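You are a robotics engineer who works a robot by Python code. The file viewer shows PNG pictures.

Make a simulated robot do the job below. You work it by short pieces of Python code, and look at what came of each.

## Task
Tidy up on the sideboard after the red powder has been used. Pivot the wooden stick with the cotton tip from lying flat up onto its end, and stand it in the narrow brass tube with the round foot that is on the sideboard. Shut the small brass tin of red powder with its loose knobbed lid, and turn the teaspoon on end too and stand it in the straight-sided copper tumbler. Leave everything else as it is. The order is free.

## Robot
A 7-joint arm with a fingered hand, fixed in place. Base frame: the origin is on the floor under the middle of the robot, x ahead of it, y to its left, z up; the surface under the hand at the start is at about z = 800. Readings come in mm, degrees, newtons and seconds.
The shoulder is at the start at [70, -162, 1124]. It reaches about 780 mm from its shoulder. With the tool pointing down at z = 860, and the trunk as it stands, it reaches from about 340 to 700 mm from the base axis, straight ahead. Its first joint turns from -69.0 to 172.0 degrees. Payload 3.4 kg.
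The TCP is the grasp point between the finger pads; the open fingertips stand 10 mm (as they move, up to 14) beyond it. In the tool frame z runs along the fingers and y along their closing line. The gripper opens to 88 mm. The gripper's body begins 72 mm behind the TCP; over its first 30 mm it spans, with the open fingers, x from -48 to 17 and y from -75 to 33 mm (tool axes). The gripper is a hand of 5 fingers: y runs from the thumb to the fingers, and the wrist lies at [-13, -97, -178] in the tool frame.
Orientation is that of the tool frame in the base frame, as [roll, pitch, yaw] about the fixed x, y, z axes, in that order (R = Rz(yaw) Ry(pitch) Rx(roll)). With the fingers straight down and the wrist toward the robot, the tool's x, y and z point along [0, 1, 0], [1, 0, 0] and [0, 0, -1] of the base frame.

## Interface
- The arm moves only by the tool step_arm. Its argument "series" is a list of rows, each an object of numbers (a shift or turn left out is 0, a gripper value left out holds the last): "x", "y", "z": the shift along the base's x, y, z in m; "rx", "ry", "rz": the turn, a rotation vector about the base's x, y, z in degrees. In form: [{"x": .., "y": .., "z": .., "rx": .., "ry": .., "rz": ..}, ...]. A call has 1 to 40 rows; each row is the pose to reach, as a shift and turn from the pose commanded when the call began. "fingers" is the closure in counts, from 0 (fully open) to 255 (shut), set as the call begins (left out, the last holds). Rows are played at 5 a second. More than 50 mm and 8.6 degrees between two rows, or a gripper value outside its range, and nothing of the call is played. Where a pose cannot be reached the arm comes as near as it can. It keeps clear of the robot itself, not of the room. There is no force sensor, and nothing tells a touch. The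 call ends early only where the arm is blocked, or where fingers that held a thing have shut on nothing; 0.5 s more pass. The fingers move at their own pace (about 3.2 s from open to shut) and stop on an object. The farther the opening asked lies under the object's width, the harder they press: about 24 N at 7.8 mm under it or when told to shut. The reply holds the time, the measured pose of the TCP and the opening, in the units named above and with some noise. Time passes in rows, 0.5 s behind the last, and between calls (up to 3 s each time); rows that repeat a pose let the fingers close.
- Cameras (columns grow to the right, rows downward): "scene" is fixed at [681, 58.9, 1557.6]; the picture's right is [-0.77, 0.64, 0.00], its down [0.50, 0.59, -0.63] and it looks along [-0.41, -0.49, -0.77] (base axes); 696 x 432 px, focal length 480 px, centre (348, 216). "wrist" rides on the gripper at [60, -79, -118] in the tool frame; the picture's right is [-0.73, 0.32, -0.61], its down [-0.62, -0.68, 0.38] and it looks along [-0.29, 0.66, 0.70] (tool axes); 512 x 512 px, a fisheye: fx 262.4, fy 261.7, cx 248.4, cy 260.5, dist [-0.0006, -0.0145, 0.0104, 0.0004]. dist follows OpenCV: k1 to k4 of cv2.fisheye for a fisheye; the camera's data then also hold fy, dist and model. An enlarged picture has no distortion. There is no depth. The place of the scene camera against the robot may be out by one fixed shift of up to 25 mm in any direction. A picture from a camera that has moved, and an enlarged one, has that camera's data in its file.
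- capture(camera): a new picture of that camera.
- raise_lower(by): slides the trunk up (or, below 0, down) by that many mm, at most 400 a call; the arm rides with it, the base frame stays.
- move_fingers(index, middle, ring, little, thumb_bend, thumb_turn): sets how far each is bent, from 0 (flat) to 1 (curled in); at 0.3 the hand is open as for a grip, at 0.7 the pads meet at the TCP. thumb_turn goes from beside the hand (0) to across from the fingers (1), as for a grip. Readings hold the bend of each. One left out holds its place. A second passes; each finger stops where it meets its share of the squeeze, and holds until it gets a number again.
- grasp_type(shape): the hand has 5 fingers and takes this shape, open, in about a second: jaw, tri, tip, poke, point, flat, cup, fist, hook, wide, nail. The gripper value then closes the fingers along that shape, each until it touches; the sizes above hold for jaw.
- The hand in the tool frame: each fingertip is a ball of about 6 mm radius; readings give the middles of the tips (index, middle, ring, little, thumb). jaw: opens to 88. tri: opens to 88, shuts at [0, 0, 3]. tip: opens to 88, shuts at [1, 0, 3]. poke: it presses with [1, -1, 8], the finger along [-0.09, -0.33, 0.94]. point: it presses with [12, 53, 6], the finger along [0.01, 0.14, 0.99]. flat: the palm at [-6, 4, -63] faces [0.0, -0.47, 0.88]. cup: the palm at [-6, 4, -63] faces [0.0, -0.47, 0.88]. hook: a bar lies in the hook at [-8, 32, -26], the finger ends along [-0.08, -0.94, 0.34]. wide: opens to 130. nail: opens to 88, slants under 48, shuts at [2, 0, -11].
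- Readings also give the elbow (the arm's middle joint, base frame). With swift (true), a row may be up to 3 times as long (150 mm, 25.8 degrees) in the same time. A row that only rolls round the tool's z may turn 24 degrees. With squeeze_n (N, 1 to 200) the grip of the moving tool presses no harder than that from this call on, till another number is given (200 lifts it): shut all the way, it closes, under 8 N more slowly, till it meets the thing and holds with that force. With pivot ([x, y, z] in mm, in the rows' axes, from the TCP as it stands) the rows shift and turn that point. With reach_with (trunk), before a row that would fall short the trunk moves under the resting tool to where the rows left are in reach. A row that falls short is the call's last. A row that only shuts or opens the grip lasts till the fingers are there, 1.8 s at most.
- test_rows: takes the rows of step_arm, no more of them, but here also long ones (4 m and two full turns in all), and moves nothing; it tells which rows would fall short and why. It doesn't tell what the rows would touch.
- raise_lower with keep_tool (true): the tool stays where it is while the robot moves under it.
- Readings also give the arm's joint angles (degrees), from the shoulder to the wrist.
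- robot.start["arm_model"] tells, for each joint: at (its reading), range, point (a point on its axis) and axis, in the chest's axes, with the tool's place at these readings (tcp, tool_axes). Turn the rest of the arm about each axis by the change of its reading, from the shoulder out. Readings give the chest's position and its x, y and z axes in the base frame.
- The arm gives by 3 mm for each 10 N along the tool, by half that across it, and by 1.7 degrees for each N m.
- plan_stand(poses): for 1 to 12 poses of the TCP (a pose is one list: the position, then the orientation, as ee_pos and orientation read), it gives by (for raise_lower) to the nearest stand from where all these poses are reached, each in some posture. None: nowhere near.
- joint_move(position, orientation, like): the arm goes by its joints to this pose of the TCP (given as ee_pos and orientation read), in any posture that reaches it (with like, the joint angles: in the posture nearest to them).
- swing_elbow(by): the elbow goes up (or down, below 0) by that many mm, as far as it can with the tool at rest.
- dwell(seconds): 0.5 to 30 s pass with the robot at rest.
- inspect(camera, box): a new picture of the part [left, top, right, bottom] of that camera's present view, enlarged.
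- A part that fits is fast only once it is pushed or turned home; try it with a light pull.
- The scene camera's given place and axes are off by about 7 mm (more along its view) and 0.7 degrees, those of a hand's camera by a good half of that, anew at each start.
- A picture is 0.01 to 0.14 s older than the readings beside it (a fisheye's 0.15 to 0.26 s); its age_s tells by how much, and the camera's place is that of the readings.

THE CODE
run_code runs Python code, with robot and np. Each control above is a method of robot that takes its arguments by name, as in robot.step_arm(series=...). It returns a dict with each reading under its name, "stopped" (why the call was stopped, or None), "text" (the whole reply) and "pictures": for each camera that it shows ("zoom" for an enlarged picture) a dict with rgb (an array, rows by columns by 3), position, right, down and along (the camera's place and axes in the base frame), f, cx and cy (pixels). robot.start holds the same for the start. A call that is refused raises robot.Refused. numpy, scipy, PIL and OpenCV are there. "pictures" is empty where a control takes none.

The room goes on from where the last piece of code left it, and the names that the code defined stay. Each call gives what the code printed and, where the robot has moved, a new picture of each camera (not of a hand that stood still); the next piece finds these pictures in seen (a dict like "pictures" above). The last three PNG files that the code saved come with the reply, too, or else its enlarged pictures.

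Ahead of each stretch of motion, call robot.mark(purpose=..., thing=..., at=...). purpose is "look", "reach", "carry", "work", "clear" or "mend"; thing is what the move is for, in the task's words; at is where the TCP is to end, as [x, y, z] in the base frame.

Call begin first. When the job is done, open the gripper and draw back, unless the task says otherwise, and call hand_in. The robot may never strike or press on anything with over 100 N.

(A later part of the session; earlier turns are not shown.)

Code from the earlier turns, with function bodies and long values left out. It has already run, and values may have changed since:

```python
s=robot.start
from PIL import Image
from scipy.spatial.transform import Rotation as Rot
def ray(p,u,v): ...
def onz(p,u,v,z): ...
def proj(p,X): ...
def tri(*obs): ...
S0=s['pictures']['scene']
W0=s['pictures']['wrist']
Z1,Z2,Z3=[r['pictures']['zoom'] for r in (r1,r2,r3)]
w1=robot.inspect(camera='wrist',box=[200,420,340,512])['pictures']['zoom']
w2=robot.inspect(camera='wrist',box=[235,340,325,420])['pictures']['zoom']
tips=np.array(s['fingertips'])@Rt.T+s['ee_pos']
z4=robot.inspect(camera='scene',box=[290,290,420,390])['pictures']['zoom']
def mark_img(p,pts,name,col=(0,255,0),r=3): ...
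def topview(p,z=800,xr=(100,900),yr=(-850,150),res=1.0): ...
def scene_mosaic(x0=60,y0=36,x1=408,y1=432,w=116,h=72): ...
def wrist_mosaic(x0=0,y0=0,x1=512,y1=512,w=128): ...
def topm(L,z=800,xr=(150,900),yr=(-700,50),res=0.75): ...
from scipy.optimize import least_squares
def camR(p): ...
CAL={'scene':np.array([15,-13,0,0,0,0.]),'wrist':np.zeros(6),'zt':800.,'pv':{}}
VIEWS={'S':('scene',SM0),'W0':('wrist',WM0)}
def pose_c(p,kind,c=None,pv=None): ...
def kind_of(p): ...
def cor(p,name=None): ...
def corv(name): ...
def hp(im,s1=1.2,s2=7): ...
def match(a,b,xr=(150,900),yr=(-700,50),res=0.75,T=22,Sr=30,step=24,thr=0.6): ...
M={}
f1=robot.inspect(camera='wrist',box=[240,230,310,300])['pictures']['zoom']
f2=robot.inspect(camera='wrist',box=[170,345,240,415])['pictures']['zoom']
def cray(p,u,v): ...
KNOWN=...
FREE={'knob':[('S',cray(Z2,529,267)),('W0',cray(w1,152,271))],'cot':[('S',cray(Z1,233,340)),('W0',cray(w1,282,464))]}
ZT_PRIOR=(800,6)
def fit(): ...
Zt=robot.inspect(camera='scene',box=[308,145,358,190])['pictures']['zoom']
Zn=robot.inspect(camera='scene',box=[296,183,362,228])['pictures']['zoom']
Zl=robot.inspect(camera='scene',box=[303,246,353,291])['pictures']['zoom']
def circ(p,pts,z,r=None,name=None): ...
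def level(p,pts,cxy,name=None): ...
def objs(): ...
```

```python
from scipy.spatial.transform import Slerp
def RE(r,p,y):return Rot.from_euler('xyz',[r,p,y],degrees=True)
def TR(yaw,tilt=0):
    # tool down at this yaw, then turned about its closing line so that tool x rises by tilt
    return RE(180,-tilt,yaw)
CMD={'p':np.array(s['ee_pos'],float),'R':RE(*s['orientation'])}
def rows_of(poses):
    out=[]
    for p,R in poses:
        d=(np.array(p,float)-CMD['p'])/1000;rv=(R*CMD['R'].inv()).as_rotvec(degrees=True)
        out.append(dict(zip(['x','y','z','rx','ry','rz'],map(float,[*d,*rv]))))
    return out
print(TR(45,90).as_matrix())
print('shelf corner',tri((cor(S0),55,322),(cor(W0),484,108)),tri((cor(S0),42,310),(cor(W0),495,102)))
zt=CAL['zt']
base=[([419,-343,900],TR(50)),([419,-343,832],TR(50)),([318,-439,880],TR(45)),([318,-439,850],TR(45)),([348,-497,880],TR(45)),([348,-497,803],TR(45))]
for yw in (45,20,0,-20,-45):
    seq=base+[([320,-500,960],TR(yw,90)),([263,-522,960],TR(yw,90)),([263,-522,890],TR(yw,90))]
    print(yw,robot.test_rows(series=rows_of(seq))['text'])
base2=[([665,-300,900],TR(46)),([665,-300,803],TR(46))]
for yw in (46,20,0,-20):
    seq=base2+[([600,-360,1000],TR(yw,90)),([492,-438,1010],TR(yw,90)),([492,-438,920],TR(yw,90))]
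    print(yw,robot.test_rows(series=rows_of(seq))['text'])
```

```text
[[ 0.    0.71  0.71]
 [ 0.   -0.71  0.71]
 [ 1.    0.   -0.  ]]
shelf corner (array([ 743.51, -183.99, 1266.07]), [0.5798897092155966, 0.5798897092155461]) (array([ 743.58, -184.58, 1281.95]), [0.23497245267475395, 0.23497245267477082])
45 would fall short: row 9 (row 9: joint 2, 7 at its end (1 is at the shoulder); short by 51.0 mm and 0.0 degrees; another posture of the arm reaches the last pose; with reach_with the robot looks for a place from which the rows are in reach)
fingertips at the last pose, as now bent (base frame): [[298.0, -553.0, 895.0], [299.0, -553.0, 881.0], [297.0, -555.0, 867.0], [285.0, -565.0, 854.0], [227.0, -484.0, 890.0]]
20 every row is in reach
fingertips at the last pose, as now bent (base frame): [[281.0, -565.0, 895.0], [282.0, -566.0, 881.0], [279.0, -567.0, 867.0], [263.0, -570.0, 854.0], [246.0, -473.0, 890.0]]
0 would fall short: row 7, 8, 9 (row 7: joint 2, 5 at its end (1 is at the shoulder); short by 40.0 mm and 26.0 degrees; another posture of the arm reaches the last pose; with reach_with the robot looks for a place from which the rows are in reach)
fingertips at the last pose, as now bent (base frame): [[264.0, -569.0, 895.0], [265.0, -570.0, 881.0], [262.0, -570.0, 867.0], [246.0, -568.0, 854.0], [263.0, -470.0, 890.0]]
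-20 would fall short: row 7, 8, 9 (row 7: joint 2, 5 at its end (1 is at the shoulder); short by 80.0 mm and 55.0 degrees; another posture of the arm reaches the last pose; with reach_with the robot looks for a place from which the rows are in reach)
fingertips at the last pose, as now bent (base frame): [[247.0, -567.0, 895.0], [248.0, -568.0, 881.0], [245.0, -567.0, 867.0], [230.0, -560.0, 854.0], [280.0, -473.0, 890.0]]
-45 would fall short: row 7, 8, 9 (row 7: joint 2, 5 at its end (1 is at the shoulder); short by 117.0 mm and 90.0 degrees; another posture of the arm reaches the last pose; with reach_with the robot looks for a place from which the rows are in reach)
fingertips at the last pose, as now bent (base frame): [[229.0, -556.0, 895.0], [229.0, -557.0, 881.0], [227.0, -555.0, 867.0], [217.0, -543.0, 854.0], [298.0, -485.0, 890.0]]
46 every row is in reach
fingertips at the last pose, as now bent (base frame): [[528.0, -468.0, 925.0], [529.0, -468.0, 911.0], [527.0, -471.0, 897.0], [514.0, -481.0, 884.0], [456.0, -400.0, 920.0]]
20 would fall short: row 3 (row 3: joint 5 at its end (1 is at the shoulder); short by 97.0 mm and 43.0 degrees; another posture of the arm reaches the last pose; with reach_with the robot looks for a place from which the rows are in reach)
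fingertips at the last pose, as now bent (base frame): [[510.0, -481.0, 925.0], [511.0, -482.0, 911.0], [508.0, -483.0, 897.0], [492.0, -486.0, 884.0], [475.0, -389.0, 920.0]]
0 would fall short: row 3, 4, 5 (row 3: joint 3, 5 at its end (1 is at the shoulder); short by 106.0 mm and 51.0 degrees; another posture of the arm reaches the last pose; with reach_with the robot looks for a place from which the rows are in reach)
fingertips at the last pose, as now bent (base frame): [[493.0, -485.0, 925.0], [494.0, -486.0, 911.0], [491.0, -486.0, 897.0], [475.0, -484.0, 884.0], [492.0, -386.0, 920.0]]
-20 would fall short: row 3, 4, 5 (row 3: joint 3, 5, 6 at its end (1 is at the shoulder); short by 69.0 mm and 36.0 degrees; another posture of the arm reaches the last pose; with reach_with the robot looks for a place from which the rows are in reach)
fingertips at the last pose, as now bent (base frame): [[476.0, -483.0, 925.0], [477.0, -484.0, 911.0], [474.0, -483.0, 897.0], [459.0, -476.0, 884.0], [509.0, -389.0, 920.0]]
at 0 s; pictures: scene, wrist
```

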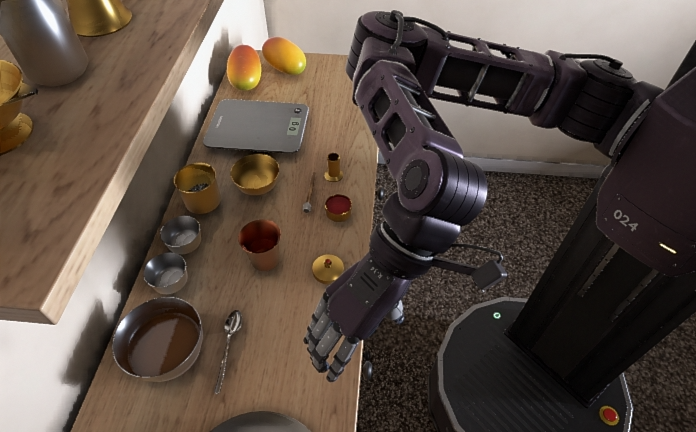

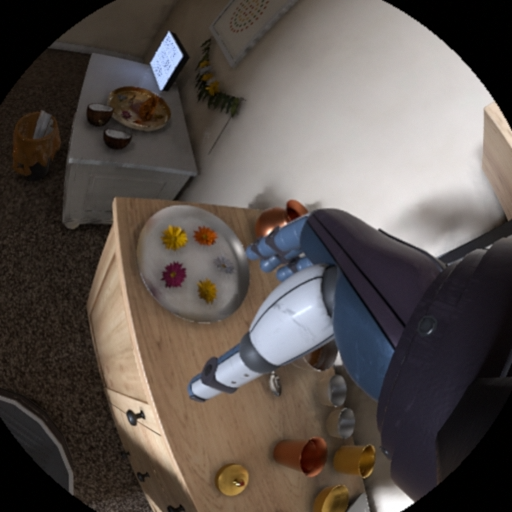

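```python
AM=s['arm_model'];q0=np.array(AM['at']);LIM=np.array(AM['range']);PT=np.array(AM['point']);AX=np.array(AM['axis']);AX/=np.linalg.norm(AX,axis=1)[:,None]
CH=np.array(s['chest position']);CA=np.array(s['chest axes']).T
TA=np.array(AM['tool_axes']).T
def rodr(a,t):
    K=np.array([[0,-a[2],a[1]],[a[2],0,-a[0]],[-a[1],a[0],0]]);return np.eye(3)+np.sin(t)*K+(1-np.cos(t))*K@K
def fk(q,dz=0):
    R=CA.copy();t=CH+[0,0,dz];ps=[];as_=[]
    for i in range(7):
        ps.append(R@PT[i]+t);as_.append(R@AX[i])
        Ri=rodr(AX[i],np.radians(q[i]-q0[i]));t=t+R@(PT[i]-Ri@PT[i]);R=R@Ri
    return R@AM['tcp']+t,R@TA,np.array(ps),np.array(as_)
def jac(q,dz=0):
    p,R,ps,a=fk(q,dz);return p,R,np.vstack([np.cross(a,p-ps).T/300,a.T])
def ik(q,p,R,dz=0,it=30):
    q=np.array(q,float);Rm=R.as_matrix()
    for _ in range(it):
        pc,Rc,J=jac(q,dz);e=np.r_[(np.array(p)-pc)/300,Rot.from_matrix(Rm@Rc.T).as_rotvec()]
        if np.linalg.norm(e)<1e-4:return q,True
        d=J.T@np.linalg.solve(J@J.T+1e-4*np.eye(6),e);d*=min(1,.3/np.abs(d).max());q+=np.degrees(d)
    return q,False
def marg(q):return np.minimum(q-LIM[:,0],LIM[:,1]-q).min()
def selfmotion(q,p,R,dz=0,n=25):
    out=[q]
    for sg in (1,-1):
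        qq=q.copy();prev=None;L=[]
        for k in range(n):
            N=np.linalg.svd(jac(qq,dz)[2])[2][-1]
            if prev is None:N*=sg*np.sign(N[2])
            elif N@prev<0:N=-N
            prev=N;qq,ok=ik(qq+N*12,p,R,dz);L.append(qq)
        out=out+L if sg==1 else L[::-1]+out
    return out
def follow(q,seq,dz=0):
    p0,R0=fk(q,dz)[:2];R0=Rot.from_matrix(R0)
    for p,R in seq:
        sl=Slerp([0,1],Rot.concatenate([R0,R]))
        for u in np.linspace(0,1,12)[1:]:q,ok=ik(q,p0+(np.array(p)-p0)*u,sl(u),dz)
        p0,R0=np.array(p,float),R
    return q
def show(q,p,R,dz=0):
    for qq in selfmotion(q,p,R,dz)[::3]:
        if marg(qq)>-3:print('   ',qq.round(),'m',round(marg(qq)),'elbow',fk(qq,dz)[2][3].round())
q=q0
for n,p,R in [('lid',[419,-343,832],TR(50)),('tin',[318,-439,850],TR(45)),('stick',[348,-497,803],TR(45)),('half',[330,-510,900],TR(40,45)),('tube',[263,-522,950],TR(20,80)),('tube low',[263,-522,890],TR(20,80)),('spoon',[665,-300,803],TR(46)),('half',[640,-320,900],TR(46,45)),('tum',[492,-438,1010],TR(46,90)),('tum low',[492,-438,920],TR(46,90))]:
    q=follow(q,[(p,R)]);print(n,q.round());show(q,p,R)
    q=max(selfmotion(q,p,R),key=marg)
```

```text
lid [  86.   78. -112.  125. -145.   74.  -78.]
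    [ 115.   72. -147.  125. -144.   67.  -68.] m 0 elbow [ 182. -450. 1150.]
    [  94.   77. -121.  125. -144.   73.  -76.] m 8 elbow [ 163. -457. 1115.]
    [  70.   79.  -94.  125. -145.   76.  -81.] m 5 elbow [ 153. -459. 1092.]
    [  47.   78.  -67.  125. -146.   79.  -85.] m 2 elbow [ 144. -458. 1070.]
    [  24.   74.  -41.  125. -148.   83.  -92.] m -2 elbow [ 133. -453. 1039.]
tin [ 105.  109. -124.  131. -144.   69.  -99.]
    [ 139.  123. -141.  131. -146.   82. -119.] m -1 elbow [ -15. -430.  993.]
    [ 114.  111. -130.  131. -144.   71. -103.] m 10 elbow [  -7. -457. 1069.]
    [  87.  106. -110.  131. -144.   65.  -93.] m 13 elbow [   9. -465. 1117.]
    [  59.  105.  -89.  131. -146.   60.  -85.] m 13 elbow [  26. -467. 1151.]
    [  32.  107.  -68.  131. -148.   55.  -77.] m 13 elbow [  46. -465. 1182.]
    [   6.  112.  -49.  131. -152.   49.  -64.] m 12 elbow [  79. -456. 1220.]
    [ -16.  122.  -39.  131. -162.   43.  -43.] m 2 elbow [ 133. -432. 1261.]
stick [  95.  100. -124.  112. -145.   51.  -96.]
    [ 167.  143. -144.  112. -156.   83. -152.] m -2 elbow [  39. -359.  886.]
    [ 130.  110. -148.  112. -144.   60. -111.] m -1 elbow [  17. -457. 1047.]
    [ 104.  101. -131.  112. -145.   52.  -99.] m 16 elbow [  37. -469. 1096.]
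    [  77.   99. -109.  112. -145.   49.  -92.] m 19 elbow [  50. -471. 1119.]
    [  50.   98.  -86.  112. -146.   46.  -87.] m 18 elbow [  60. -471. 1135.]
    [  23.   99.  -63.  112. -148.   44.  -81.] m 16 elbow [  73. -470. 1151.]
    [  -4.  103.  -42.  112. -151.   40.  -72.] m 13 elbow [  95. -466. 1174.]
    [ -26.  113.  -31.  112. -160.   34.  -52.] m 4 elbow [ 139. -452. 1207.]
half [  92.  121. -112.  107.  -78.   16. -144.]
    [ 149.  141. -118.  107. -106.   63. -146.] m 6 elbow [ -34. -377.  926.]
    [ 125.  131. -120.  107.  -96.   41. -141.] m 16 elbow [ -73. -410. 1006.]
    [ 100.  123. -115.  107.  -83.   21. -141.] m 24 elbow [ -73. -434. 1087.]
    [  81.  119. -108.  107.  -63.    9. -155.] m 17 elbow [ -56. -444. 1135.]
tube [ 121.  151. -118.  113.  -59.   17. -156.]
    [ 118.  150. -119.  113.  -51.   14. -164.] m -3 elbow [-148. -338.  992.]
tube low [ 127.  153. -125.  105.  -45.   19. -179.]
spoon [  85.   29. -117.   50.   65.  -53. -276.]
half [ 103.   57. -133.   85.   28.  -20. -215.]
tum [  59.   95.  -88.   96. -107.  -30.  -75.]
    [ 120.   99. -140.   96. -123.  -22.  -66.] m 7 elbow [  54. -469. 1089.]
    [  94.   96. -119.   96. -113.  -26.  -72.] m 28 elbow [  63. -471. 1109.]
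    [  68.   95.  -96.   96. -109.  -29.  -74.] m 48 elbow [  69. -472. 1121.]
    [  41.   96.  -72.   96. -105.  -32.  -76.] m 48 elbow [  75. -471. 1132.]
    [  14.   97.  -49.   96. -100.  -36.  -78.] m 45 elbow [  84. -470. 1146.]
    [-13. 103. -31.  96. -93. -45. -79.] m 36 elbow [ 107. -465. 1174.]
    [-35. 117. -27.  96. -79. -63. -78.] m 18 elbow [ 166. -441. 1217.]
tum low [  60.   85. -105.   85. -102.  -46.  -80.]
    [  91.   83. -141.   85.  -97.  -50.  -81.] m 6 elbow [ 126. -466. 1103.]
    [  68.   85. -114.   85. -101.  -46.  -80.] m 33 elbow [ 116. -467. 1093.]
    [  44.   85.  -87.   85. -104.  -44.  -80.] m 37 elbow [ 109. -467. 1086.]
    [  20.   85.  -61.   85. -107.  -42.  -79.] m 39 elbow [ 102. -467. 1078.]
    [  -3.   82.  -34.   85. -113.  -38.  -76.] m 43 elbow [  92. -465. 1065.]
    [ -17.   75.  -10.   85. -128.  -30.  -68.] m 36 elbow [  73. -459. 1035.]
    [ -19.   66.    3.   85. -153.  -24.  -51.] m 11 elbow [  58. -445.  998.]
at 0 s; pictures: none, as the robot has not moved
```

```python
def best(qs,p,R,dz=0):
    q,ok=ik(qs,p,R,dz,100)
    L=selfmotion(q,p,R,dz,12);q=min(L,key=lambda a:abs(a[2]+100));return q,ok
for yw in (45,60,75,90):
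    for n,p in (('lid hi',[419,-343,900]),('lid',[419,-343,832]),('tin hi',[318,-439,885]),('tin',[318,-439,850])):
        q,ok=best([86,78,-112,125,-145,74,-78],p,TR(yw));print(yw,n,q.round(),ok,round(marg(q)))
for tl in (70,90):
  for yw in (10,-5,-20,-35):
    for z in (960,890):
        q,ok=best([68,115,-96,96,-109,-29,-74],[263,-522,z],TR(yw,tl));print('tube',tl,yw,z,q.round(),ok,round(marg(q)),fk(q)[2][3].round(),fk(q)[2][5].round())
```

```text
45 lid hi [  87.   80.  -97.  129. -134.   86.  -82.] True -5
45 lid [  78.   77. -102.  125. -144.   79.  -75.] True 2
45 tin hi [  83.  108. -100.  133. -137.   68.  -97.] True 11
45 tin [  69.  105.  -97.  131. -145.   61.  -88.] True 13
60 lid hi [  88.   85.  -98.  129. -134.   74.  -98.] True 7
60 lid [  79.   82. -104.  125. -146.   67.  -89.] True 14
60 tin hi [  81.  112.  -98.  131. -133.   54. -115.] True 13
60 tin [  68.  109.  -97.  128. -143.   47. -104.] True 16
75 lid hi [  88.   89.  -98.  127. -130.   62. -115.] True 17
75 lid [  71.   86.  -96.  123. -143.   54. -106.] True 21
75 tin hi [  86.  114. -101.  126. -121.   46. -141.] True 18
75 tin [  73.  111. -100.  124. -131.   36. -129.] True 20
90 lid hi [  88.   92.  -98.  124. -120.   52. -137.] True 20
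90 lid [  72.   88.  -96.  120. -134.   42. -127.] True 24
90 tin hi [  89.  115. -103.  121. -103.   42. -170.] True 2
90 tin [  73.  111. -100.  119. -109.   28. -163.] True 9
tube 70 10 960 [  26.  125. -100.  125.  -62.  -59. -113.] True 19 [  -1. -431. 1258.] [  77. -456. 1009.]
tube 70 10 890 [  18.  110. -100.  117.  -61.  -71. -113.] True 10 [  41. -461. 1199.] [  77. -456.  939.]
tube 70 -5 960 [  32.  123.  -99.  135.  -39.  -66. -131.] True 9 [ -11. -435. 1246.] [ 101. -411. 1009.]
tube 70 -5 890 [  19.  109.  -97.  126.  -41.  -79. -124.] True 2 [  44. -463. 1190.] [ 101. -411.  939.]
tube 70 -20 960 [  46.  119. -100.  141.  -18.  -80. -148.] True 1 [ -23. -446. 1205.] [ 135. -372. 1009.]
tube 70 -20 890 [  33.  105. -101.  132.  -23.  -89. -135.] True -8 [  38. -467. 1164.] [ 135. -372.  939.]
tube 70 -35 960 [  56.  110. -100.  143.   -2. -100. -153.] True -19 [   1. -461. 1164.] [ 178. -344. 1009.]
tube 70 -35 890 [  40.   98.  -99.  133.   -6. -103. -139.] True -22 [  56. -471. 1134.] [ 178. -344.  939.]
tube 90 10 960 [ 15. 112. -99. 118. -66. -87. -99.] True -6 [  43. -458. 1209.] [  71. -457.  947.]
tube 90 10 890 [  15.   99. -103.  107.  -65.  -92.  -99.] True -11 [  60. -471. 1139.] [  71. -457.  877.]
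tube 90 -5 960 [  26.  111. -102.  128.  -50.  -91. -113.] True -10 [  29. -460. 1197.] [  94. -410.  947.]
tube 90 -5 890 [  14.   97.  -98.  117.  -49.  -98. -109.] True -17 [  65. -471. 1131.] [  94. -410.  877.]
tube 90 -20 960 [  33.  107. -101.  134.  -34. -101. -124.] True -20 [  32. -465. 1172.] [ 129. -370.  947.]
tube 90 -20 890 [  20.   93.  -96.  122.  -34. -107. -117.] True -26 [  71. -471. 1113.] [ 129. -370.  877.]
tube 90 -35 960 [  41.  100. -100.  136.  -19. -115. -131.] True -34 [  50. -470. 1140.] [ 173. -341.  947.]
tube 90 -35 890 [  35.   88. -103.  124.  -18. -117. -122.] True -36 [  87. -469. 1089.] [ 173. -341.  877.]
at 0 s; pictures: none, as the robot has not moved
```

```python
import time
rng=np.random.default_rng(0)
def allbest(p,R,dz=0,seeds=([30,110,-100,110,-80,-50,-90],[100,130,-115,107,-120,20,-100],[30,110,-60,110,-130,-30,-50])):
    L=[]
    for sd in seeds:
        q,ok=ik(sd,p,R,dz,100)
        if ok:L+=selfmotion(q,p,R,dz,14)
    return max(L,key=marg)
t0=time.time()
for dz in (0,120):
 for tl in (65,90):
  for yw in (75,60,45,30,15):
    for z in (890,):
        q=allbest([263,-522,z],TR(yw,tl),dz);print(dz,'tilt',tl,'yaw',yw,z,q.round(),round(marg(q)),fk(q,dz)[2][3].round(),fk(q,dz)[2][5].round())
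print(time.time()-t0)
```

```text
0 tilt 65 yaw 75 890 [  81.  101. -133.   58. -161.  -79.  -55.] 2 [  32. -469. 1110.] [ 126. -658.  954.]
0 tilt 65 yaw 60 890 [  62.  108. -120.   75. -146.  -63.  -63.] 18 [   2. -463. 1144.] [  96. -618.  954.]
0 tilt 65 yaw 45 890 [  54.  113. -117.   90. -125.  -51.  -77.] 30 [ -16. -456. 1171.] [  77. -571.  954.]
0 tilt 65 yaw 30 890 [  46.  116. -115.  104.  -97.  -48.  -98.] 31 [ -17. -451. 1191.] [  70. -521.  954.]
0 tilt 65 yaw 15 890 [  50.  118. -117.  116.  -70.  -48. -121.] 28 [ -32. -446. 1191.] [  77. -472.  954.]
0 tilt 90 yaw 75 890 [ -19.   66.    3.   29. -183. -103.  -29.] -22 [  57. -445.  998.] [ 123. -669.  877.]
0 tilt 90 yaw 60 890 [ -66.   77.    7.   58. -137.  -85.  -51.] -4 [  19. -463. 1069.] [  90. -627.  877.]
0 tilt 90 yaw 45 890 [ 112.  124. -146.   76. -156.  -58.  -46.] 1 [ -69. -426. 1041.] [  69. -579.  877.]
0 tilt 90 yaw 30 890 [ 114.  136. -140.   91. -152.  -39.  -55.] 7 [-112. -390. 1020.] [  61. -527.  877.]
0 tilt 90 yaw 15 890 [ 112.  140. -142.  104. -117.  -29.  -92.] 5 [-131. -372. 1018.] [  66. -474.  877.]
Traceback (most recent call last):
  File "code12", line 15, in <module>
    q=allbest([263,-522,z],TR(yw,tl),dz);print(dz,'tilt',tl,'yaw',yw,z,q.round(),round(marg(q)),fk(q,dz)[2][3].round(),fk(q,dz)[2][5].round())
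  File "code12", line 9, in allbest
    return max(L,key=marg)
ValueError: max() iterable argument is empty
at 0 s; pictures: none, as the robot has not moved
```

```python
from scipy.interpolate import CubicSpline, PchipInterpolator
LAST={}
def report(r):
    global LAST;LAST=r
    e=np.array(r['ee_pos'])-CMD['p'];er=(RE(*r['orientation'])*CMD['R'].inv()).as_rotvec(degrees=True)
    print(r['text']);print('stopped',r['stopped'],'| cmd',CMD['p'],'err',e,er)
def play(poses,**kw):
    r=robot.step_arm(series=rows_of(poses),**kw)
    CMD['p']=np.array(poses[-1][0],float);CMD['R']=poses[-1][1];report(r);return r
def ease(n):
    u=np.arange(1,n+1)/n;return u*u*(3-2*u)
def bez(P,u):
    P=[np.array(p,float) for p in P]
    while len(P)>1:P=[a+(b-a)*u for a,b in zip(P,P[1:])]
    return P[0]
def path(ctrl,R,n,start=None,ru=(0,1)):
    p0,R0=start if start else (CMD['p'],CMD['R'])
    sl=Slerp([0,1],Rot.concatenate([R0,R]))
    return [(bez([p0]+list(ctrl),u),sl(float(np.clip((u-ru[0])/(ru[1]-ru[0]),0,1)))) for u in ease(n)]
def steps(poses):
    L=[(CMD['p'],CMD['R'])]+list(poses)
    return max(np.linalg.norm(np.array(a[0])-b[0]) for a,b in zip(L,L[1:])),max(np.degrees((a[1]*b[1].inv()).magnitude()) for a,b in zip(L,L[1:]))
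goal=[420,-342,885]
P=path([[470,-250,1000],[420,-342,940],goal],TR(70),14)
print(steps(P),robot.test_rows(series=rows_of(P))['text'])
robot.mark(purpose='reach',thing='loose knobbed lid',at=[420,-342,831])
r=robot.grasp_type(shape='tri');print(r['text'])
r=play(P,fingers=135)
```

```text
(np.float64(37.76846638027189), np.float64(2.117682132862843)) every row is in reach
fingertips at the last pose, as now bent (base frame): [[467.0, -352.0, 883.0], [463.0, -365.0, 882.0], [458.0, -379.0, 885.0], [452.0, -390.0, 901.0], [372.0, -323.0, 884.0]]
t: 0.9
ee_pos: [536.0, -119.2, 1049.7]
orientation: [-180.0, -0.1, 89.9]
opening: 86.1
shape: tri
bend: [0.31, 0.3, 0.92, 0.92, 0.3, 0.97]
fingertips: [[6.6, 49.3, 2.5], [-7.5, 50.2, 2.5], [-21.0, -6.6, -42.1], [-31.0, -8.0, -47.2], [0.0, -49.1, 1.1]]
joint angles: [108.8, 43.2, -94.0, 107.8, -108.0, 78.7, -113.0]
elbow: [302.0, -350.5, 1204.5]
trunk travel left (down, up): [-610.0, 330.0]
chest position: [1.3, -1.5, 1123.4]
chest axes: [[1.0, 0.0, -0.0009], [0.0, 1.0, 0.0016], [0.0009, -0.0016, 1.0]]
t: 4.7
ee_pos: [417.5, -340.3, 886.4]
orientation: [-179.9, 0.0, 70.1]
opening: 41.5
shape: tri
bend: [0.51, 0.52, 0.95, 0.96, 0.5, 1.0]
fingertips: [[7.0, 26.3, 2.6], [-6.6, 25.7, 2.5], [-20.7, -5.4, -45.6], [-30.9, -6.7, -52.0], [0.2, -26.4, 1.4]]
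joint angles: [101.5, 86.4, -115.4, 128.3, -134.4, 64.6, -105.8]
elbow: [117.2, -466.7, 1121.9]
joints allow a turn about the tool's z of: [20.0, -40.0]
trunk travel left (down, up): [-610.0, 330.0]
chest position: [-0.5, -3.4, 1123.8]
chest axes: [[1.0, 0.0, -0.0001], [0.0, 1.0, 0.0023], [0.0001, -0.0023, 1.0]]
stopped None | cmd [ 420. -342.  885.] err [-2.5  1.7  1.4] [0.03 0.09 0.1 ]
at 5 s; pictures: scene, wrist
```

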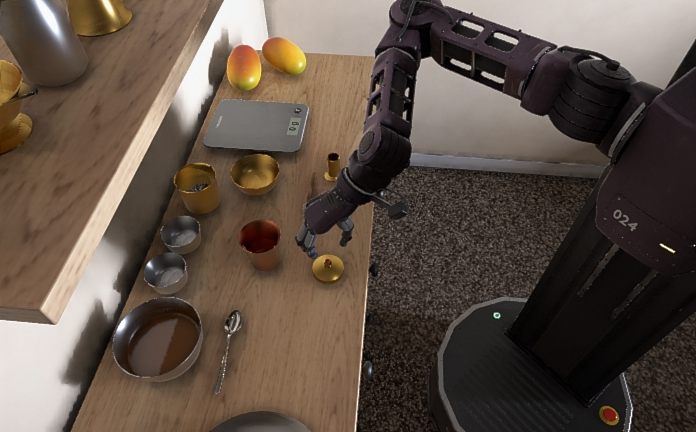

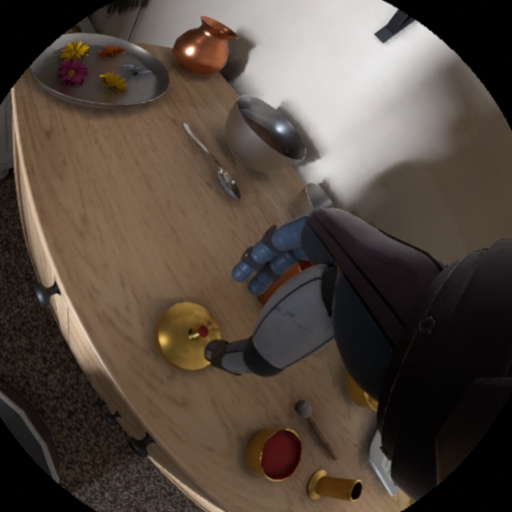

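```python
def add_view(name,box=(32,32,432,512),w=80):
    L=wrist_mosaic(box[0],box[1],box[2],box[3],w);VIEWS[name]=('wrist',L);print(name,L[0]['position'],L[-1]['position'],seen['wrist']['position']);return L
def tcp_from_cam(p):
    Rc0=camR(W0);Rt0=RE(*s['orientation']).as_matrix();Rrel=Rt0.T@Rc0;trel=Rt0.T@(W0['position']-np.array(s['ee_pos']))
    Rt=camR(p)@Rrel.T;return p['position']-Rt@trel,Rot.from_matrix(Rt)
print(LAST['pictures']['wrist']['position'] if LAST['pictures'] else None)
L=add_view('W1');pp,RR=tcp_from_cam(L[0]);print(pp,RR.as_euler('xyz',degrees=True))
M[('S','W1')]=match('S','W1',Sr=14);M[('W0','W1')]=match('W0','W1',Sr=14)
fit()
z5=robot.inspect(camera='scene',box=[280,210,376,290])['pictures']['zoom']
tips1=RR.apply(np.array(LAST['fingertips']))+pp
mark_img(cor(z5),tips1,'a.png',r=18)
w4=robot.inspect(camera='wrist',box=[150,250,280,380])['pictures']['zoom']
mark_img(cor(w4),tips1,'b.png',r=18)
w5=robot.inspect(camera='wrist',box=[240,390,370,510])['pictures']['zoom']
Image.fromarray(w5['rgb']).save('c.png')
```

```text
None
W1 [ 365.6 -257.7 1003.4] [ 365.6 -257.7 1003.4] [ 365.6 -257.7 1003.4]
[ 419.1  -340.75  886.2 ] [-179.96   -0.01   70.15]
S W0 94 med 0.11819269029999105
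S W1 101 med 0.24662865773837062
W0 W1 85 med 0.21965389705550856
known W0 [ 0.01  0.1  -0.03]
known W0 [-0.05 -0.32  0.12]
known W0 [-0.06  0.1  -0.12]
known W0 [1.43 0.07 0.27]
known S [-2.31  0.36  0.37]
known S [-0.87 -0.    0.18]
known S [ 0.28 -0.08 -0.09]
knob [ 417.9  -346.94  834.31] 0.5397261305651291
cot [ 368.15 -481.78  809.29] 0.018780745514859847
{'scene': array([ 10.55, -18.89,  -8.25,  -0.57,  -0.26,  -0.37]), 'wrist': array([ 5.36, -1.35, -0.93,  0.01, -0.16,  0.  ]), 'zt': np.float64(801.504038578501), 'pv': {'W0': array([-0.09, -0.07, -0.04, -0.02,  0.06, -0.01]), 'W1': array([-0.03,  0.08,  0.06,  0.02, -0.04,  0.01])}}
sd [0.97 0.99 1.4  0.08 0.08 0.09 0.34 0.35 0.86 0.07 0.08 0.09 0.87]
at 5 s; pictures: a.png, b.png, c.png
```

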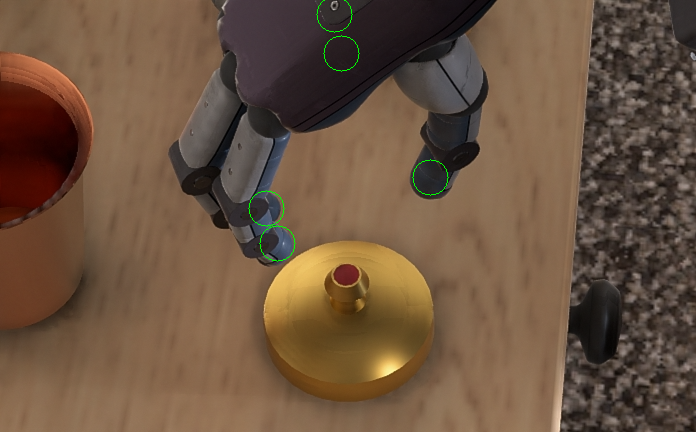

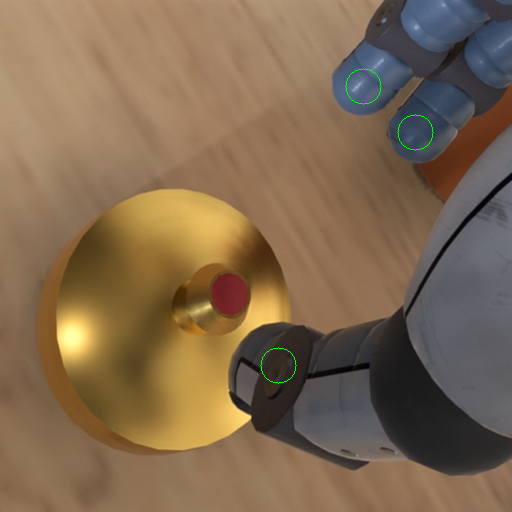

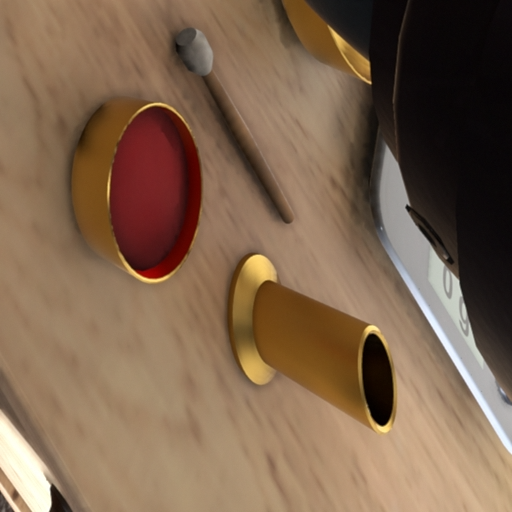

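```python
FREE['knob']=[('S',cray(Zl,345,143)),('W0',cray(w1,152,271)),('W1',cray(w4,230,295))]
FREE['cot']=[('S',cray(Zn,129,268)),('W0',cray(w1,282,464)),('W1',cray(w5,185,37))]
FREE['tube']=[('S',cray(Zt,352,116)),('W1',cray(w5,377,378))]
KNOWN=[k for i,k in enumerate(KNOWN) if i not in (3,)]+[('W1',cray(w4,362,85),tips1[0],.5),('W1',cray(w4,417,133),tips1[1],.5),('S',cray(z5,277,244),tips1[0],.8),('S',cray(z5,430,177),tips1[4],.8)]
for k in M:M[k]=match(*k,Sr=6)
fit();O=objs()
def ring(c,r,z,n=40):
    a=np.linspace(0,2*np.pi,n,endpoint=False);return np.stack([c[0]+r*np.cos(a),c[1]+r*np.sin(a),np.full(n,z)],1)
zt=CAL['zt']
pts=np.vstack([ring(O[k],O[k][2],zt+h) for k in ('lid','tin','tube') for h in (0,O[k][3])])
mark_img(cor(z5),pts,'a.png',r=1);mark_img(cor(w4,'W1'),pts,'b.png',r=1);mark_img(cor(w5,'W1'),pts,'c.png',r=1)
```

```text
S W0 95 med 0.1248574104120867
S W1 101 med 0.2043973641868925
W0 W1 88 med 0.21508122783287542
known W0 [0.04 0.03 0.03]
known W0 [-0.01 -0.35  0.18]
known W0 [-0.02  0.09 -0.08]
known S [-2.17  0.22  0.38]
known S [-0.73 -0.13  0.2 ]
known S [ 0.51 -0.17 -0.16]
known W1 [-0.05 -0.21  0.1 ]
known W1 [ 0.26  0.35 -0.11]
known S [ 0.19 -0.24  0.07]
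known S [ 0.3   0.05 -0.16]
knob [ 417.62 -347.1   833.87] 0.28371073813185355
cot [ 367.69 -481.71  809.08] 0.5098342713587755
tube [ 259.75 -528.4   856.21] 0.0635186335943661
{'scene': array([ 10.84, -18.68,  -7.89,  -0.55,  -0.24,  -0.42]), 'wrist': array([ 5.29, -1.37, -1.38,  0.  , -0.17, -0.02]), 'zt': np.float64(801.662654051687), 'pv': {'W0': array([-0.05, -0.05, -0.03, -0.01,  0.06,  0.  ]), 'W1': array([ 0.02,  0.03,  0.03,  0.01, -0.04,  0.  ])}}
sd [0.91 0.97 1.34 0.08 0.07 0.09 0.3  0.31 0.66 0.07 0.08 0.09 0.68]
tube foot [ 259.94 -528.15   19.93]
tube top [ 259.91 -528.12   13.54   55.16]
tube in [ 260.   -528.19   11.27   54.98]
tin foot [ 314.99 -443.74   26.29]
tin top [ 314.96 -443.73   26.92   23.35]
lid foot [ 417.83 -346.61   28.3 ]
lid shoulder [ 417.68 -346.51   28.23   11.75]
knob wide [ 417.77 -346.57    7.44   28.67]
knob top [ 417.82 -346.6     4.79   32.98]
knob neck [ 417.8  -346.59    5.91   18.45]
tumbler foot [ 492.38 -442.32   26.4 ]
tumbler top [ 492.27 -442.27   36.74   71.94]
tube [ 259.91 -528.12   13.54   55.16]
tin [ 314.96 -443.73   26.92   23.35]
lid [ 417.68 -346.51   28.23   11.75]
tum [ 492.27 -442.27   36.74   71.94]
st_end [ 290.65 -558.08  805.16]
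st_neck [ 352.81 -495.79  808.66]
st_cot [ 368.09 -480.96  810.16]
sp_tip [ 590.95 -380.03  809.66]
sp_neck [ 622.29 -348.8   809.66]
sp_end [ 687.24 -280.06  804.66]
109.40256280303063 88.06330928616293 138.88514068093937
at 5 s; pictures: a.png, b.png, c.png
```

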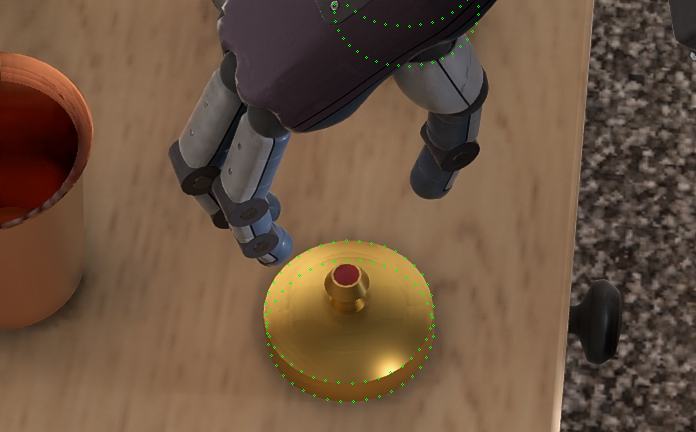

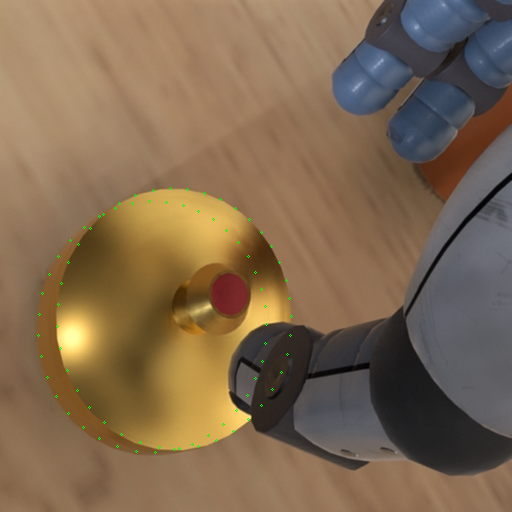

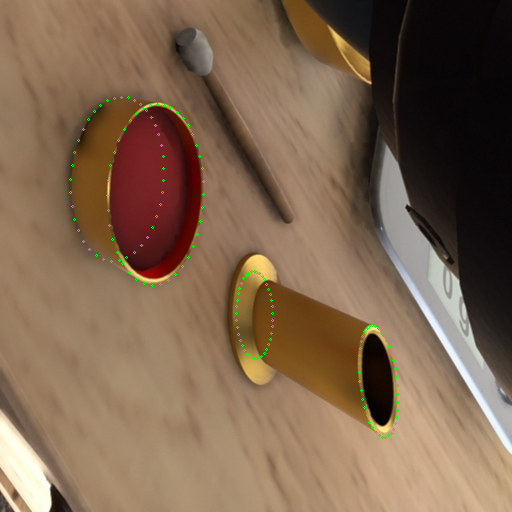

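```python
def now():
    p=robot.capture(camera='wrist')['pictures']['wrist'];return tcp_from_cam(p)
def sync():
    p,R=now();print('sync',p-CMD['p'],(R*CMD['R'].inv()).as_rotvec(degrees=True));CMD['p']=p;CMD['R']=R
def report(r):
    global LAST;LAST=r
    e=np.array(r['ee_pos'])-CMD['p'];er=(RE(*r['orientation'])*CMD['R'].inv()).as_rotvec(degrees=True)
    for k in ('t','ee_pos','orientation','opening','bend','fingertips','joint angles','elbow','chest position'):print(k,r.get(k),end='; ')
    print('\n  stopped',r['stopped'],'| cmd',CMD['p'],'err',e,er)
sync()
g=[417.7,-346.9,829.0]
robot.mark(purpose='reach',thing='loose knobbed lid',at=g)
P=path([[417.7,-346.9,850],g],TR(70),7)
r=play(P,fingers=175)
```

```text
sync [-0.9   1.25  1.2 ] [0.02 0.04 0.15]
t 6.6; ee_pos [417.8, -345.7, 828.7]; orientation [-179.9, 0.0, 70.2]; opening 26.7; bend [0.57, 0.58, 0.95, 0.96, 0.59, 1.0]; fingertips [[7.0, 20.2, 3.1], [-6.7, 20.2, 3.2], [-21.1, -6.0, -47.0], [-30.9, -6.7, -52.0], [0.4, -21.5, 3.1]]; joint angles [92.8, 83.7, -119.4, 124.0, -145.4, 56.6, -97.8]; elbow [129.7, -466.7, 1111.0]; chest position [-0.4, -3.4, 1123.7]; 
  stopped None | cmd [ 417.7 -346.9  829. ] err [ 0.1  1.2 -0.3] [0.03 0.09 0.2 ]
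at 7 s; pictures: scene, wrist
```

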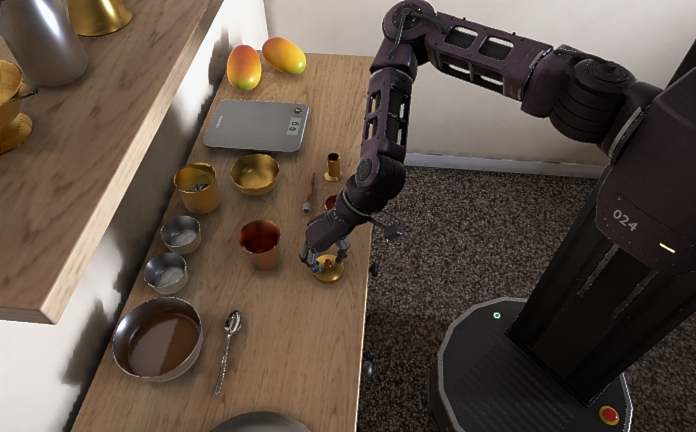

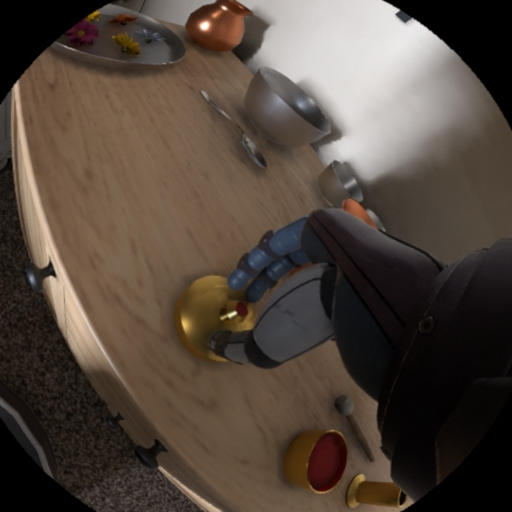

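```python
pp,RR=now();print(pp,RR.as_euler('xyz',degrees=True))
z6=robot.inspect(camera='scene',box=[295,235,365,290])['pictures']['zoom']
w6=robot.inspect(camera='wrist',box=[150,250,290,390])['pictures']['zoom']
```

```text
[ 416.82 -346.8   828.16] [179.99  -0.02  70.1 ]
at 7 s; pictures: 100_zoom.png, 101_zoom.png
```

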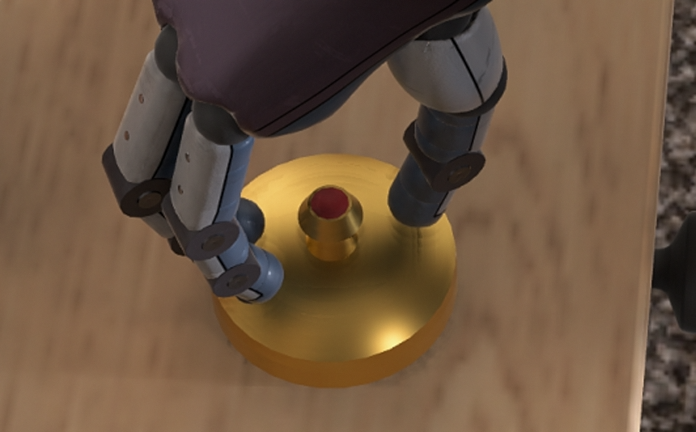

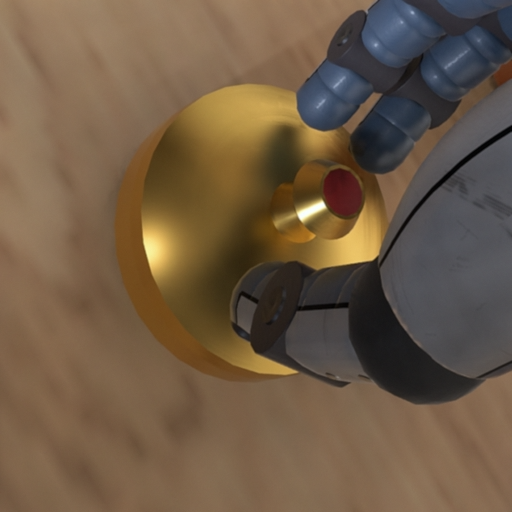

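```python
g=CMD['p']+[0.6,0,1.2]
r=play([(g,CMD['R'])]*4,fingers=255,squeeze_n=8)
pp,RR=now();print(pp,RR.as_euler('xyz',degrees=True))
z6=robot.inspect(camera='scene',box=[295,235,365,290])['pictures']['zoom']
w6=robot.inspect(camera='wrist',box=[150,250,290,390])['pictures']['zoom']
```

```text
t 7.9; ee_pos [418.5, -347.8, 828.1]; orientation [-179.9, 0.0, 70.2]; opening 4.3; bend [0.67, 0.66, 0.96, 0.97, 0.68, 1.0]; fingertips [[7.0, 8.1, 4.6], [-7.2, 10.6, 4.0], [-21.1, -6.0, -47.0], [-29.4, -7.2, -51.8], [-0.1, -8.9, 2.6]]; joint angles [92.9, 83.7, -119.3, 123.8, -145.2, 56.6, -97.9]; elbow [129.7, -466.7, 1111.0]; chest position [-0.4, -3.4, 1123.7]; 
  stopped None | cmd [ 418.3 -346.9  830.2] err [ 0.2 -0.9 -2.1] [0.03 0.09 0.2 ]
[ 417.84 -347.65  828.86] [-179.89    0.04   70.09]
at 8 s; pictures: scene, wrist, 104_zoom.png, 105_zoom.png
```

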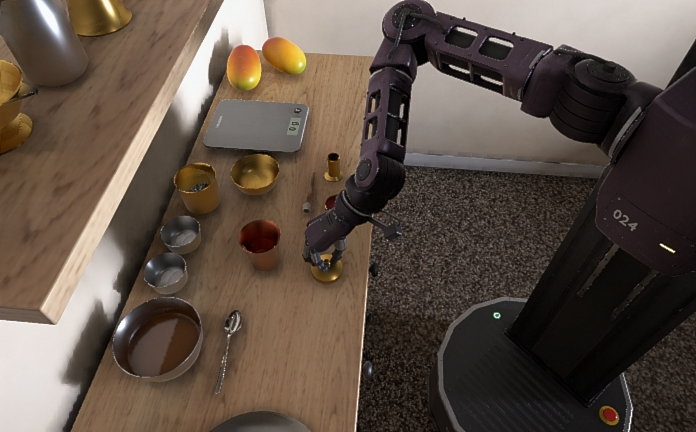

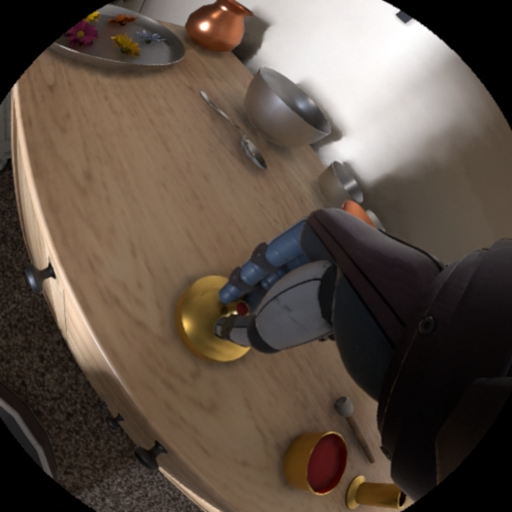

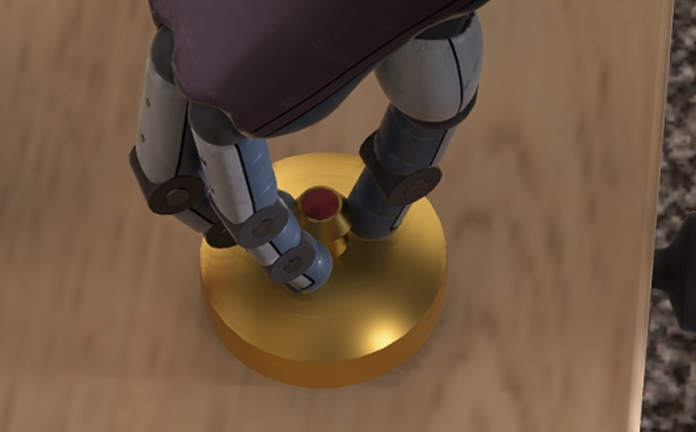

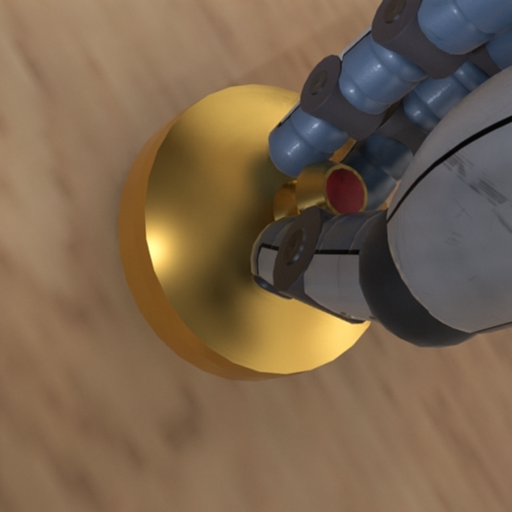

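```python
GRASP=(pp,RR);wg=w6;zg=z6
L=add_view('W2')
M[('S','W2')]=match('S','W2',Sr=8);M[('W1','W2')]=match('W1','W2',Sr=8)
fit()
w7=robot.inspect(camera='wrist',box=[278,424,354,498])['pictures']['zoom']
w8=robot.inspect(camera='wrist',box=[320,385,400,470])['pictures']['zoom']
w9=robot.inspect(camera='wrist',box=[185,80,280,175])['pictures']['zoom']
for n,p in zip('abc',(w7,w8,w9)):Image.fromarray(p['rgb']).save(n+'.png')
```

```text
W2 [ 364.6 -264.5  946.1] [ 364.6 -264.5  946.1] [ 364.6 -264.5  946.1]
S W0 95 med 0.1327266041263875
S W1 101 med 0.19816396475891043
W0 W1 88 med 0.21211428352205136
S W2 80 med 0.23716772893448845
W1 W2 156 med 0.29205987256475513
known W0 [ 0.04 -0.02  0.05]
known W0 [-0.01 -0.38  0.19]
known W0 [-0.02  0.09 -0.08]
known S [-2.41  0.15  0.46]
known S [-0.98 -0.16  0.26]
known S [ 0.53 -0.2  -0.16]
known W1 [-0.03 -0.26  0.15]
known W1 [ 0.29  0.33 -0.08]
known S [ 0.13  0.04 -0.07]
known S [ 0.34  0.32 -0.33]
knob [ 417.22 -347.92  832.95] 0.2612864904110842
cot [ 367.14 -483.03  808.04] 0.5082082123762804
tube [ 258.82 -529.96  855.35] 0.04365647946676641
{'scene': array([ 11.59, -18.14,  -6.71,  -0.53,  -0.23,  -0.44]), 'wrist': array([ 5.27, -1.22, -1.79,  0.05, -0.18, -0.03]), 'zt': np.float64(800.5983050080182), 'pv': {'W0': array([-0.01,  0.01, -0.02, -0.02,  0.09, -0.02]), 'W1': array([-0.19, -0.64, -0.52, -0.  ,  0.  , -0.03]), 'W2': array([ 0.15,  0.68,  0.51,  0.02, -0.08,  0.06])}}
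sd [0.82 0.87 1.21 0.06 0.07 0.08 0.27 0.29 0.63 0.06 0.06 0.08 0.6 ]
at 8 s; pictures: a.png, b.png, c.png
```

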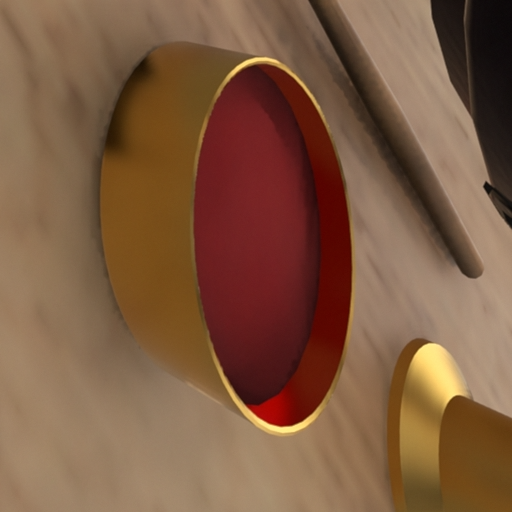

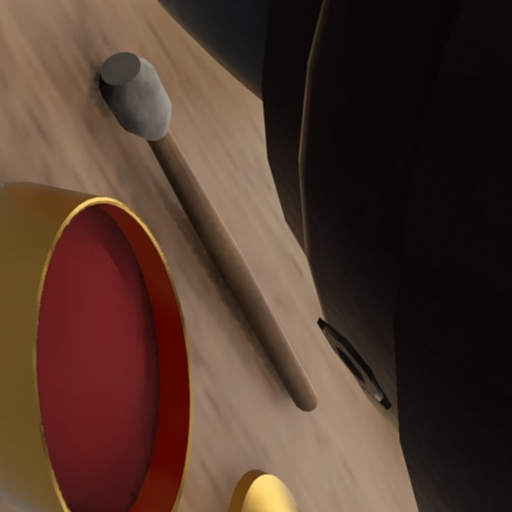

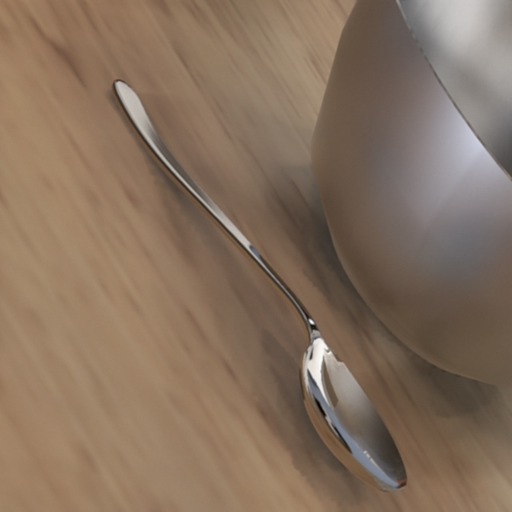

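```python
import inspect as _i
PVS=[.55,.55,.55,.06,.06,.06]
def fit(verbose=True):
    wn=[n for n in VIEWS if VIEWS[n][0]=='wrist']
    MM={k:(np.array([m[0] for m in v]),np.array([m[1] for m in v])) for k,v in M.items() if len(v)}
    def poses(x,usepv=True):
        P={}
        for n,(kind,L) in VIEWS.items():
            if kind=='scene':P[n]=pose_c(L[0],kind,x[:6])
            else:
                i=13+6*wn.index(n);P[n]=pose_c(L[0],kind,x[6:12],x[i:i+6] if usepv else None)
        return P
    def res(x,show=False):
        P=poses(x);P0=poses(x,False);zt=x[12];r=[]
        for (a,b),(ra,rb) in MM.items():
            def hit(n,rr):
                o,R=P[n];d=rr@R.T;return o+d*((zt-o[2])/d[:,2])[:,None]
            e=(hit(a,ra)-hit(b,rb))[:,:2]
            if show:print(a,b,len(e),'med',np.median(np.linalg.norm(e,axis=1)).round(2))
            e=e/0.4;n2=(e**2).sum(1,keepdims=True)+1e-9
            r.append((e*np.sqrt(np.log1p(n2)/n2)).ravel())
        for n,c,X,sg in KNOWN:
            o,R=P0[n];d=R@c;e=(X-o)-d*((X-o)@d);r.append(e/sg)
        for k,obs in FREE.items():
            A=np.zeros((3,3));b=np.zeros(3);Ls=[]
            for n,c in obs:
                o,R=P[n];d=R@c;Mx=np.eye(3)-np.outer(d,d);A+=Mx;b+=Mx@o;Ls.append((o,Mx))
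            X=np.linalg.solve(A,b);e=np.concatenate([Mx@(X-o) for o,Mx in Ls]);r.append(e/0.5)
            if show:print(k,X,np.linalg.norm(e).round(2))
        r+= [x[:3]/14,x[3:6]/0.45,x[6:9]/3,x[9:12]/0.3,[(zt-ZT_PRIOR[0])/ZT_PRIOR[1]],x[13:]/np.tile(PVS,len(wn))]
        return np.concatenate(r)
    x0=np.concatenate([CAL['scene'],CAL['wrist'],[CAL['zt']]]+[CAL['pv'].get(n,np.zeros(6)) for n in wn])
    so=least_squares(res,x0,max_nfev=200);x=so.x;res(x,verbose)
    CAL['scene']=x[:6];CAL['wrist']=x[6:12];CAL['zt']=x[12]
    for i,n in enumerate(wn):CAL['pv'][n]=x[13+6*i:19+6*i]
    print(CAL)
FREE['cot'].append(('W2',cray(w8,120,68)))
fit();zt=CAL['zt']
def cfit(obs,x0,free):
    # circle x=[cx,cy,cz,r,tilt about x,tilt about y]; obs=[(corrected picture, pixel list)]
    x0=np.array(x0,float)
    def res(y):
        x=x0.copy();x[free]=y;C=cpts(x,720);out=[]
        for q,pts in obs:
            uv=proj(q,C);t=np.roll(uv,-1,0)-np.roll(uv,1,0);nn=np.stack([t[:,1],-t[:,0]],1);nn/=np.linalg.norm(nn,axis=1)[:,None]
            for pt in pts:
                k=np.argmin(((uv-pt)**2).sum(1));out.append((pt-uv[k])@nn[k])
        return np.array(out)
    so=least_squares(res,x0[free],loss='soft_l1',diff_step=None,x_scale=1.0);x=x0.copy();x[free]=so.x;return x,np.sqrt((so.fun**2).mean())
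def cpts(x,n=60,h=0,r=None):
    a=np.linspace(0,2*np.pi,n,endpoint=False);r=x[3] if r is None else r
    return Rot.from_rotvec(np.radians([x[4],x[5],0])).apply(np.stack([r*np.cos(a),r*np.sin(a),np.full(n,h)],1))+x[:3]
TINOBS=lambda:[(cor(Zn),[(309,205),(570,205),(440,105),(440,305)]),(cor(w7,'W2'),[(191,230),(355,270),(260,56),(281,436)]),(cor(w5,'W1'),[(108,195),(203,185),(156,102),(152,283)])]
TIN,e=cfit(TINOBS(),[315,-444,825,27,0,0],[0,1,2,3]);print('tin rim',TIN,e,TIN[2]-zt)
mark_img(cor(Zn),cpts(TIN),'a.png',r=1);mark_img(cor(w7,'W2'),cpts(TIN),'b.png',r=1)
LID,e=cfit([(cor(zg),[(201,255),(447,255),(324,360),(335,153),(238,332),(410,332)]),(cor(wg,'W2'),[(145,215),(242,85),(284,374),(180,115),(188,320),(345,354)])],[418,-348,812,28,0,0],[0,1,2,3]);print('lid shoulder',LID,e,LID[2]-zt)
print('knob',tri((cor(zg),320,204),(cor(wg,'W2'),345,191)))
mark_img(cor(wg,'W2'),np.vstack([cpts(LID),cpts(LID,h=-11.8)]),'c.png',r=1)
print('stick end',tri((cor(Zt),166,271),(cor(w8,'W2'),307,401),(cor(w5,'W1'),288,217)))
print('spoon end',tri((cor(Z3),291,403),(cor(w9,'W2'),118,81)),'neck',tri((cor(Z3),347,149),(cor(w9,'W2'),317,339)),'tip',tri((cor(Z3),375,45),(cor(w9,'W2'),401,486)))
```

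```text
S W0 95 med 0.13
S W1 101 med 0.2
W0 W1 88 med 0.22
S W2 80 med 0.23
W1 W2 156 med 0.3
knob [ 417.23 -347.76  833.06] 0.27
cot [ 367.36 -482.23  808.78] 0.65
tube [ 258.94 -529.57  855.4 ] 0.06
{'scene': array([ 11.29, -18.58,  -6.89,  -0.56,  -0.22,  -0.43]), 'wrist': array([ 5.24, -1.25, -1.74,  0.05, -0.18, -0.01]), 'zt': np.float64(800.7296529968867), 'pv': {'W0': array([-0.13, -0.14, -0.13, -0.02,  0.08, -0.02]), 'W1': array([-0.19, -0.58, -0.56, -0.  , -0.  , -0.02]), 'W2': array([ 0.22,  0.88,  0.58,  0.01, -0.07,  0.05])}}
tin rim [ 315.04 -443.83  825.23   26.93    0.      0.  ] 0.5913489102125339 24.499128790545228
lid shoulder [ 418.97 -348.12  812.95   28.5     0.      0.  ] 1.4861465977271648 12.223610020206934
knob (array([ 419.22, -348.42,  833.63]), [0.31183840123924145, 0.3118384012394016])
stick end (array([ 289.69, -559.09,  804.63]), [0.39935650169472936, 0.48834807785772427, 0.10838481374355015])
spoon end (array([ 687.48, -280.48,  803.41]), [0.20944957259815286, 0.2094495725982584]) neck (array([ 622.83, -347.15,  813.2 ]), [0.01732349526824542, 0.017323495268195176]) tip (array([ 591.3 , -379.52,  811.21]), [0.11938693260675828, 0.11938693260690979])
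at 8 s; pictures: a.png, b.png, c.png
```

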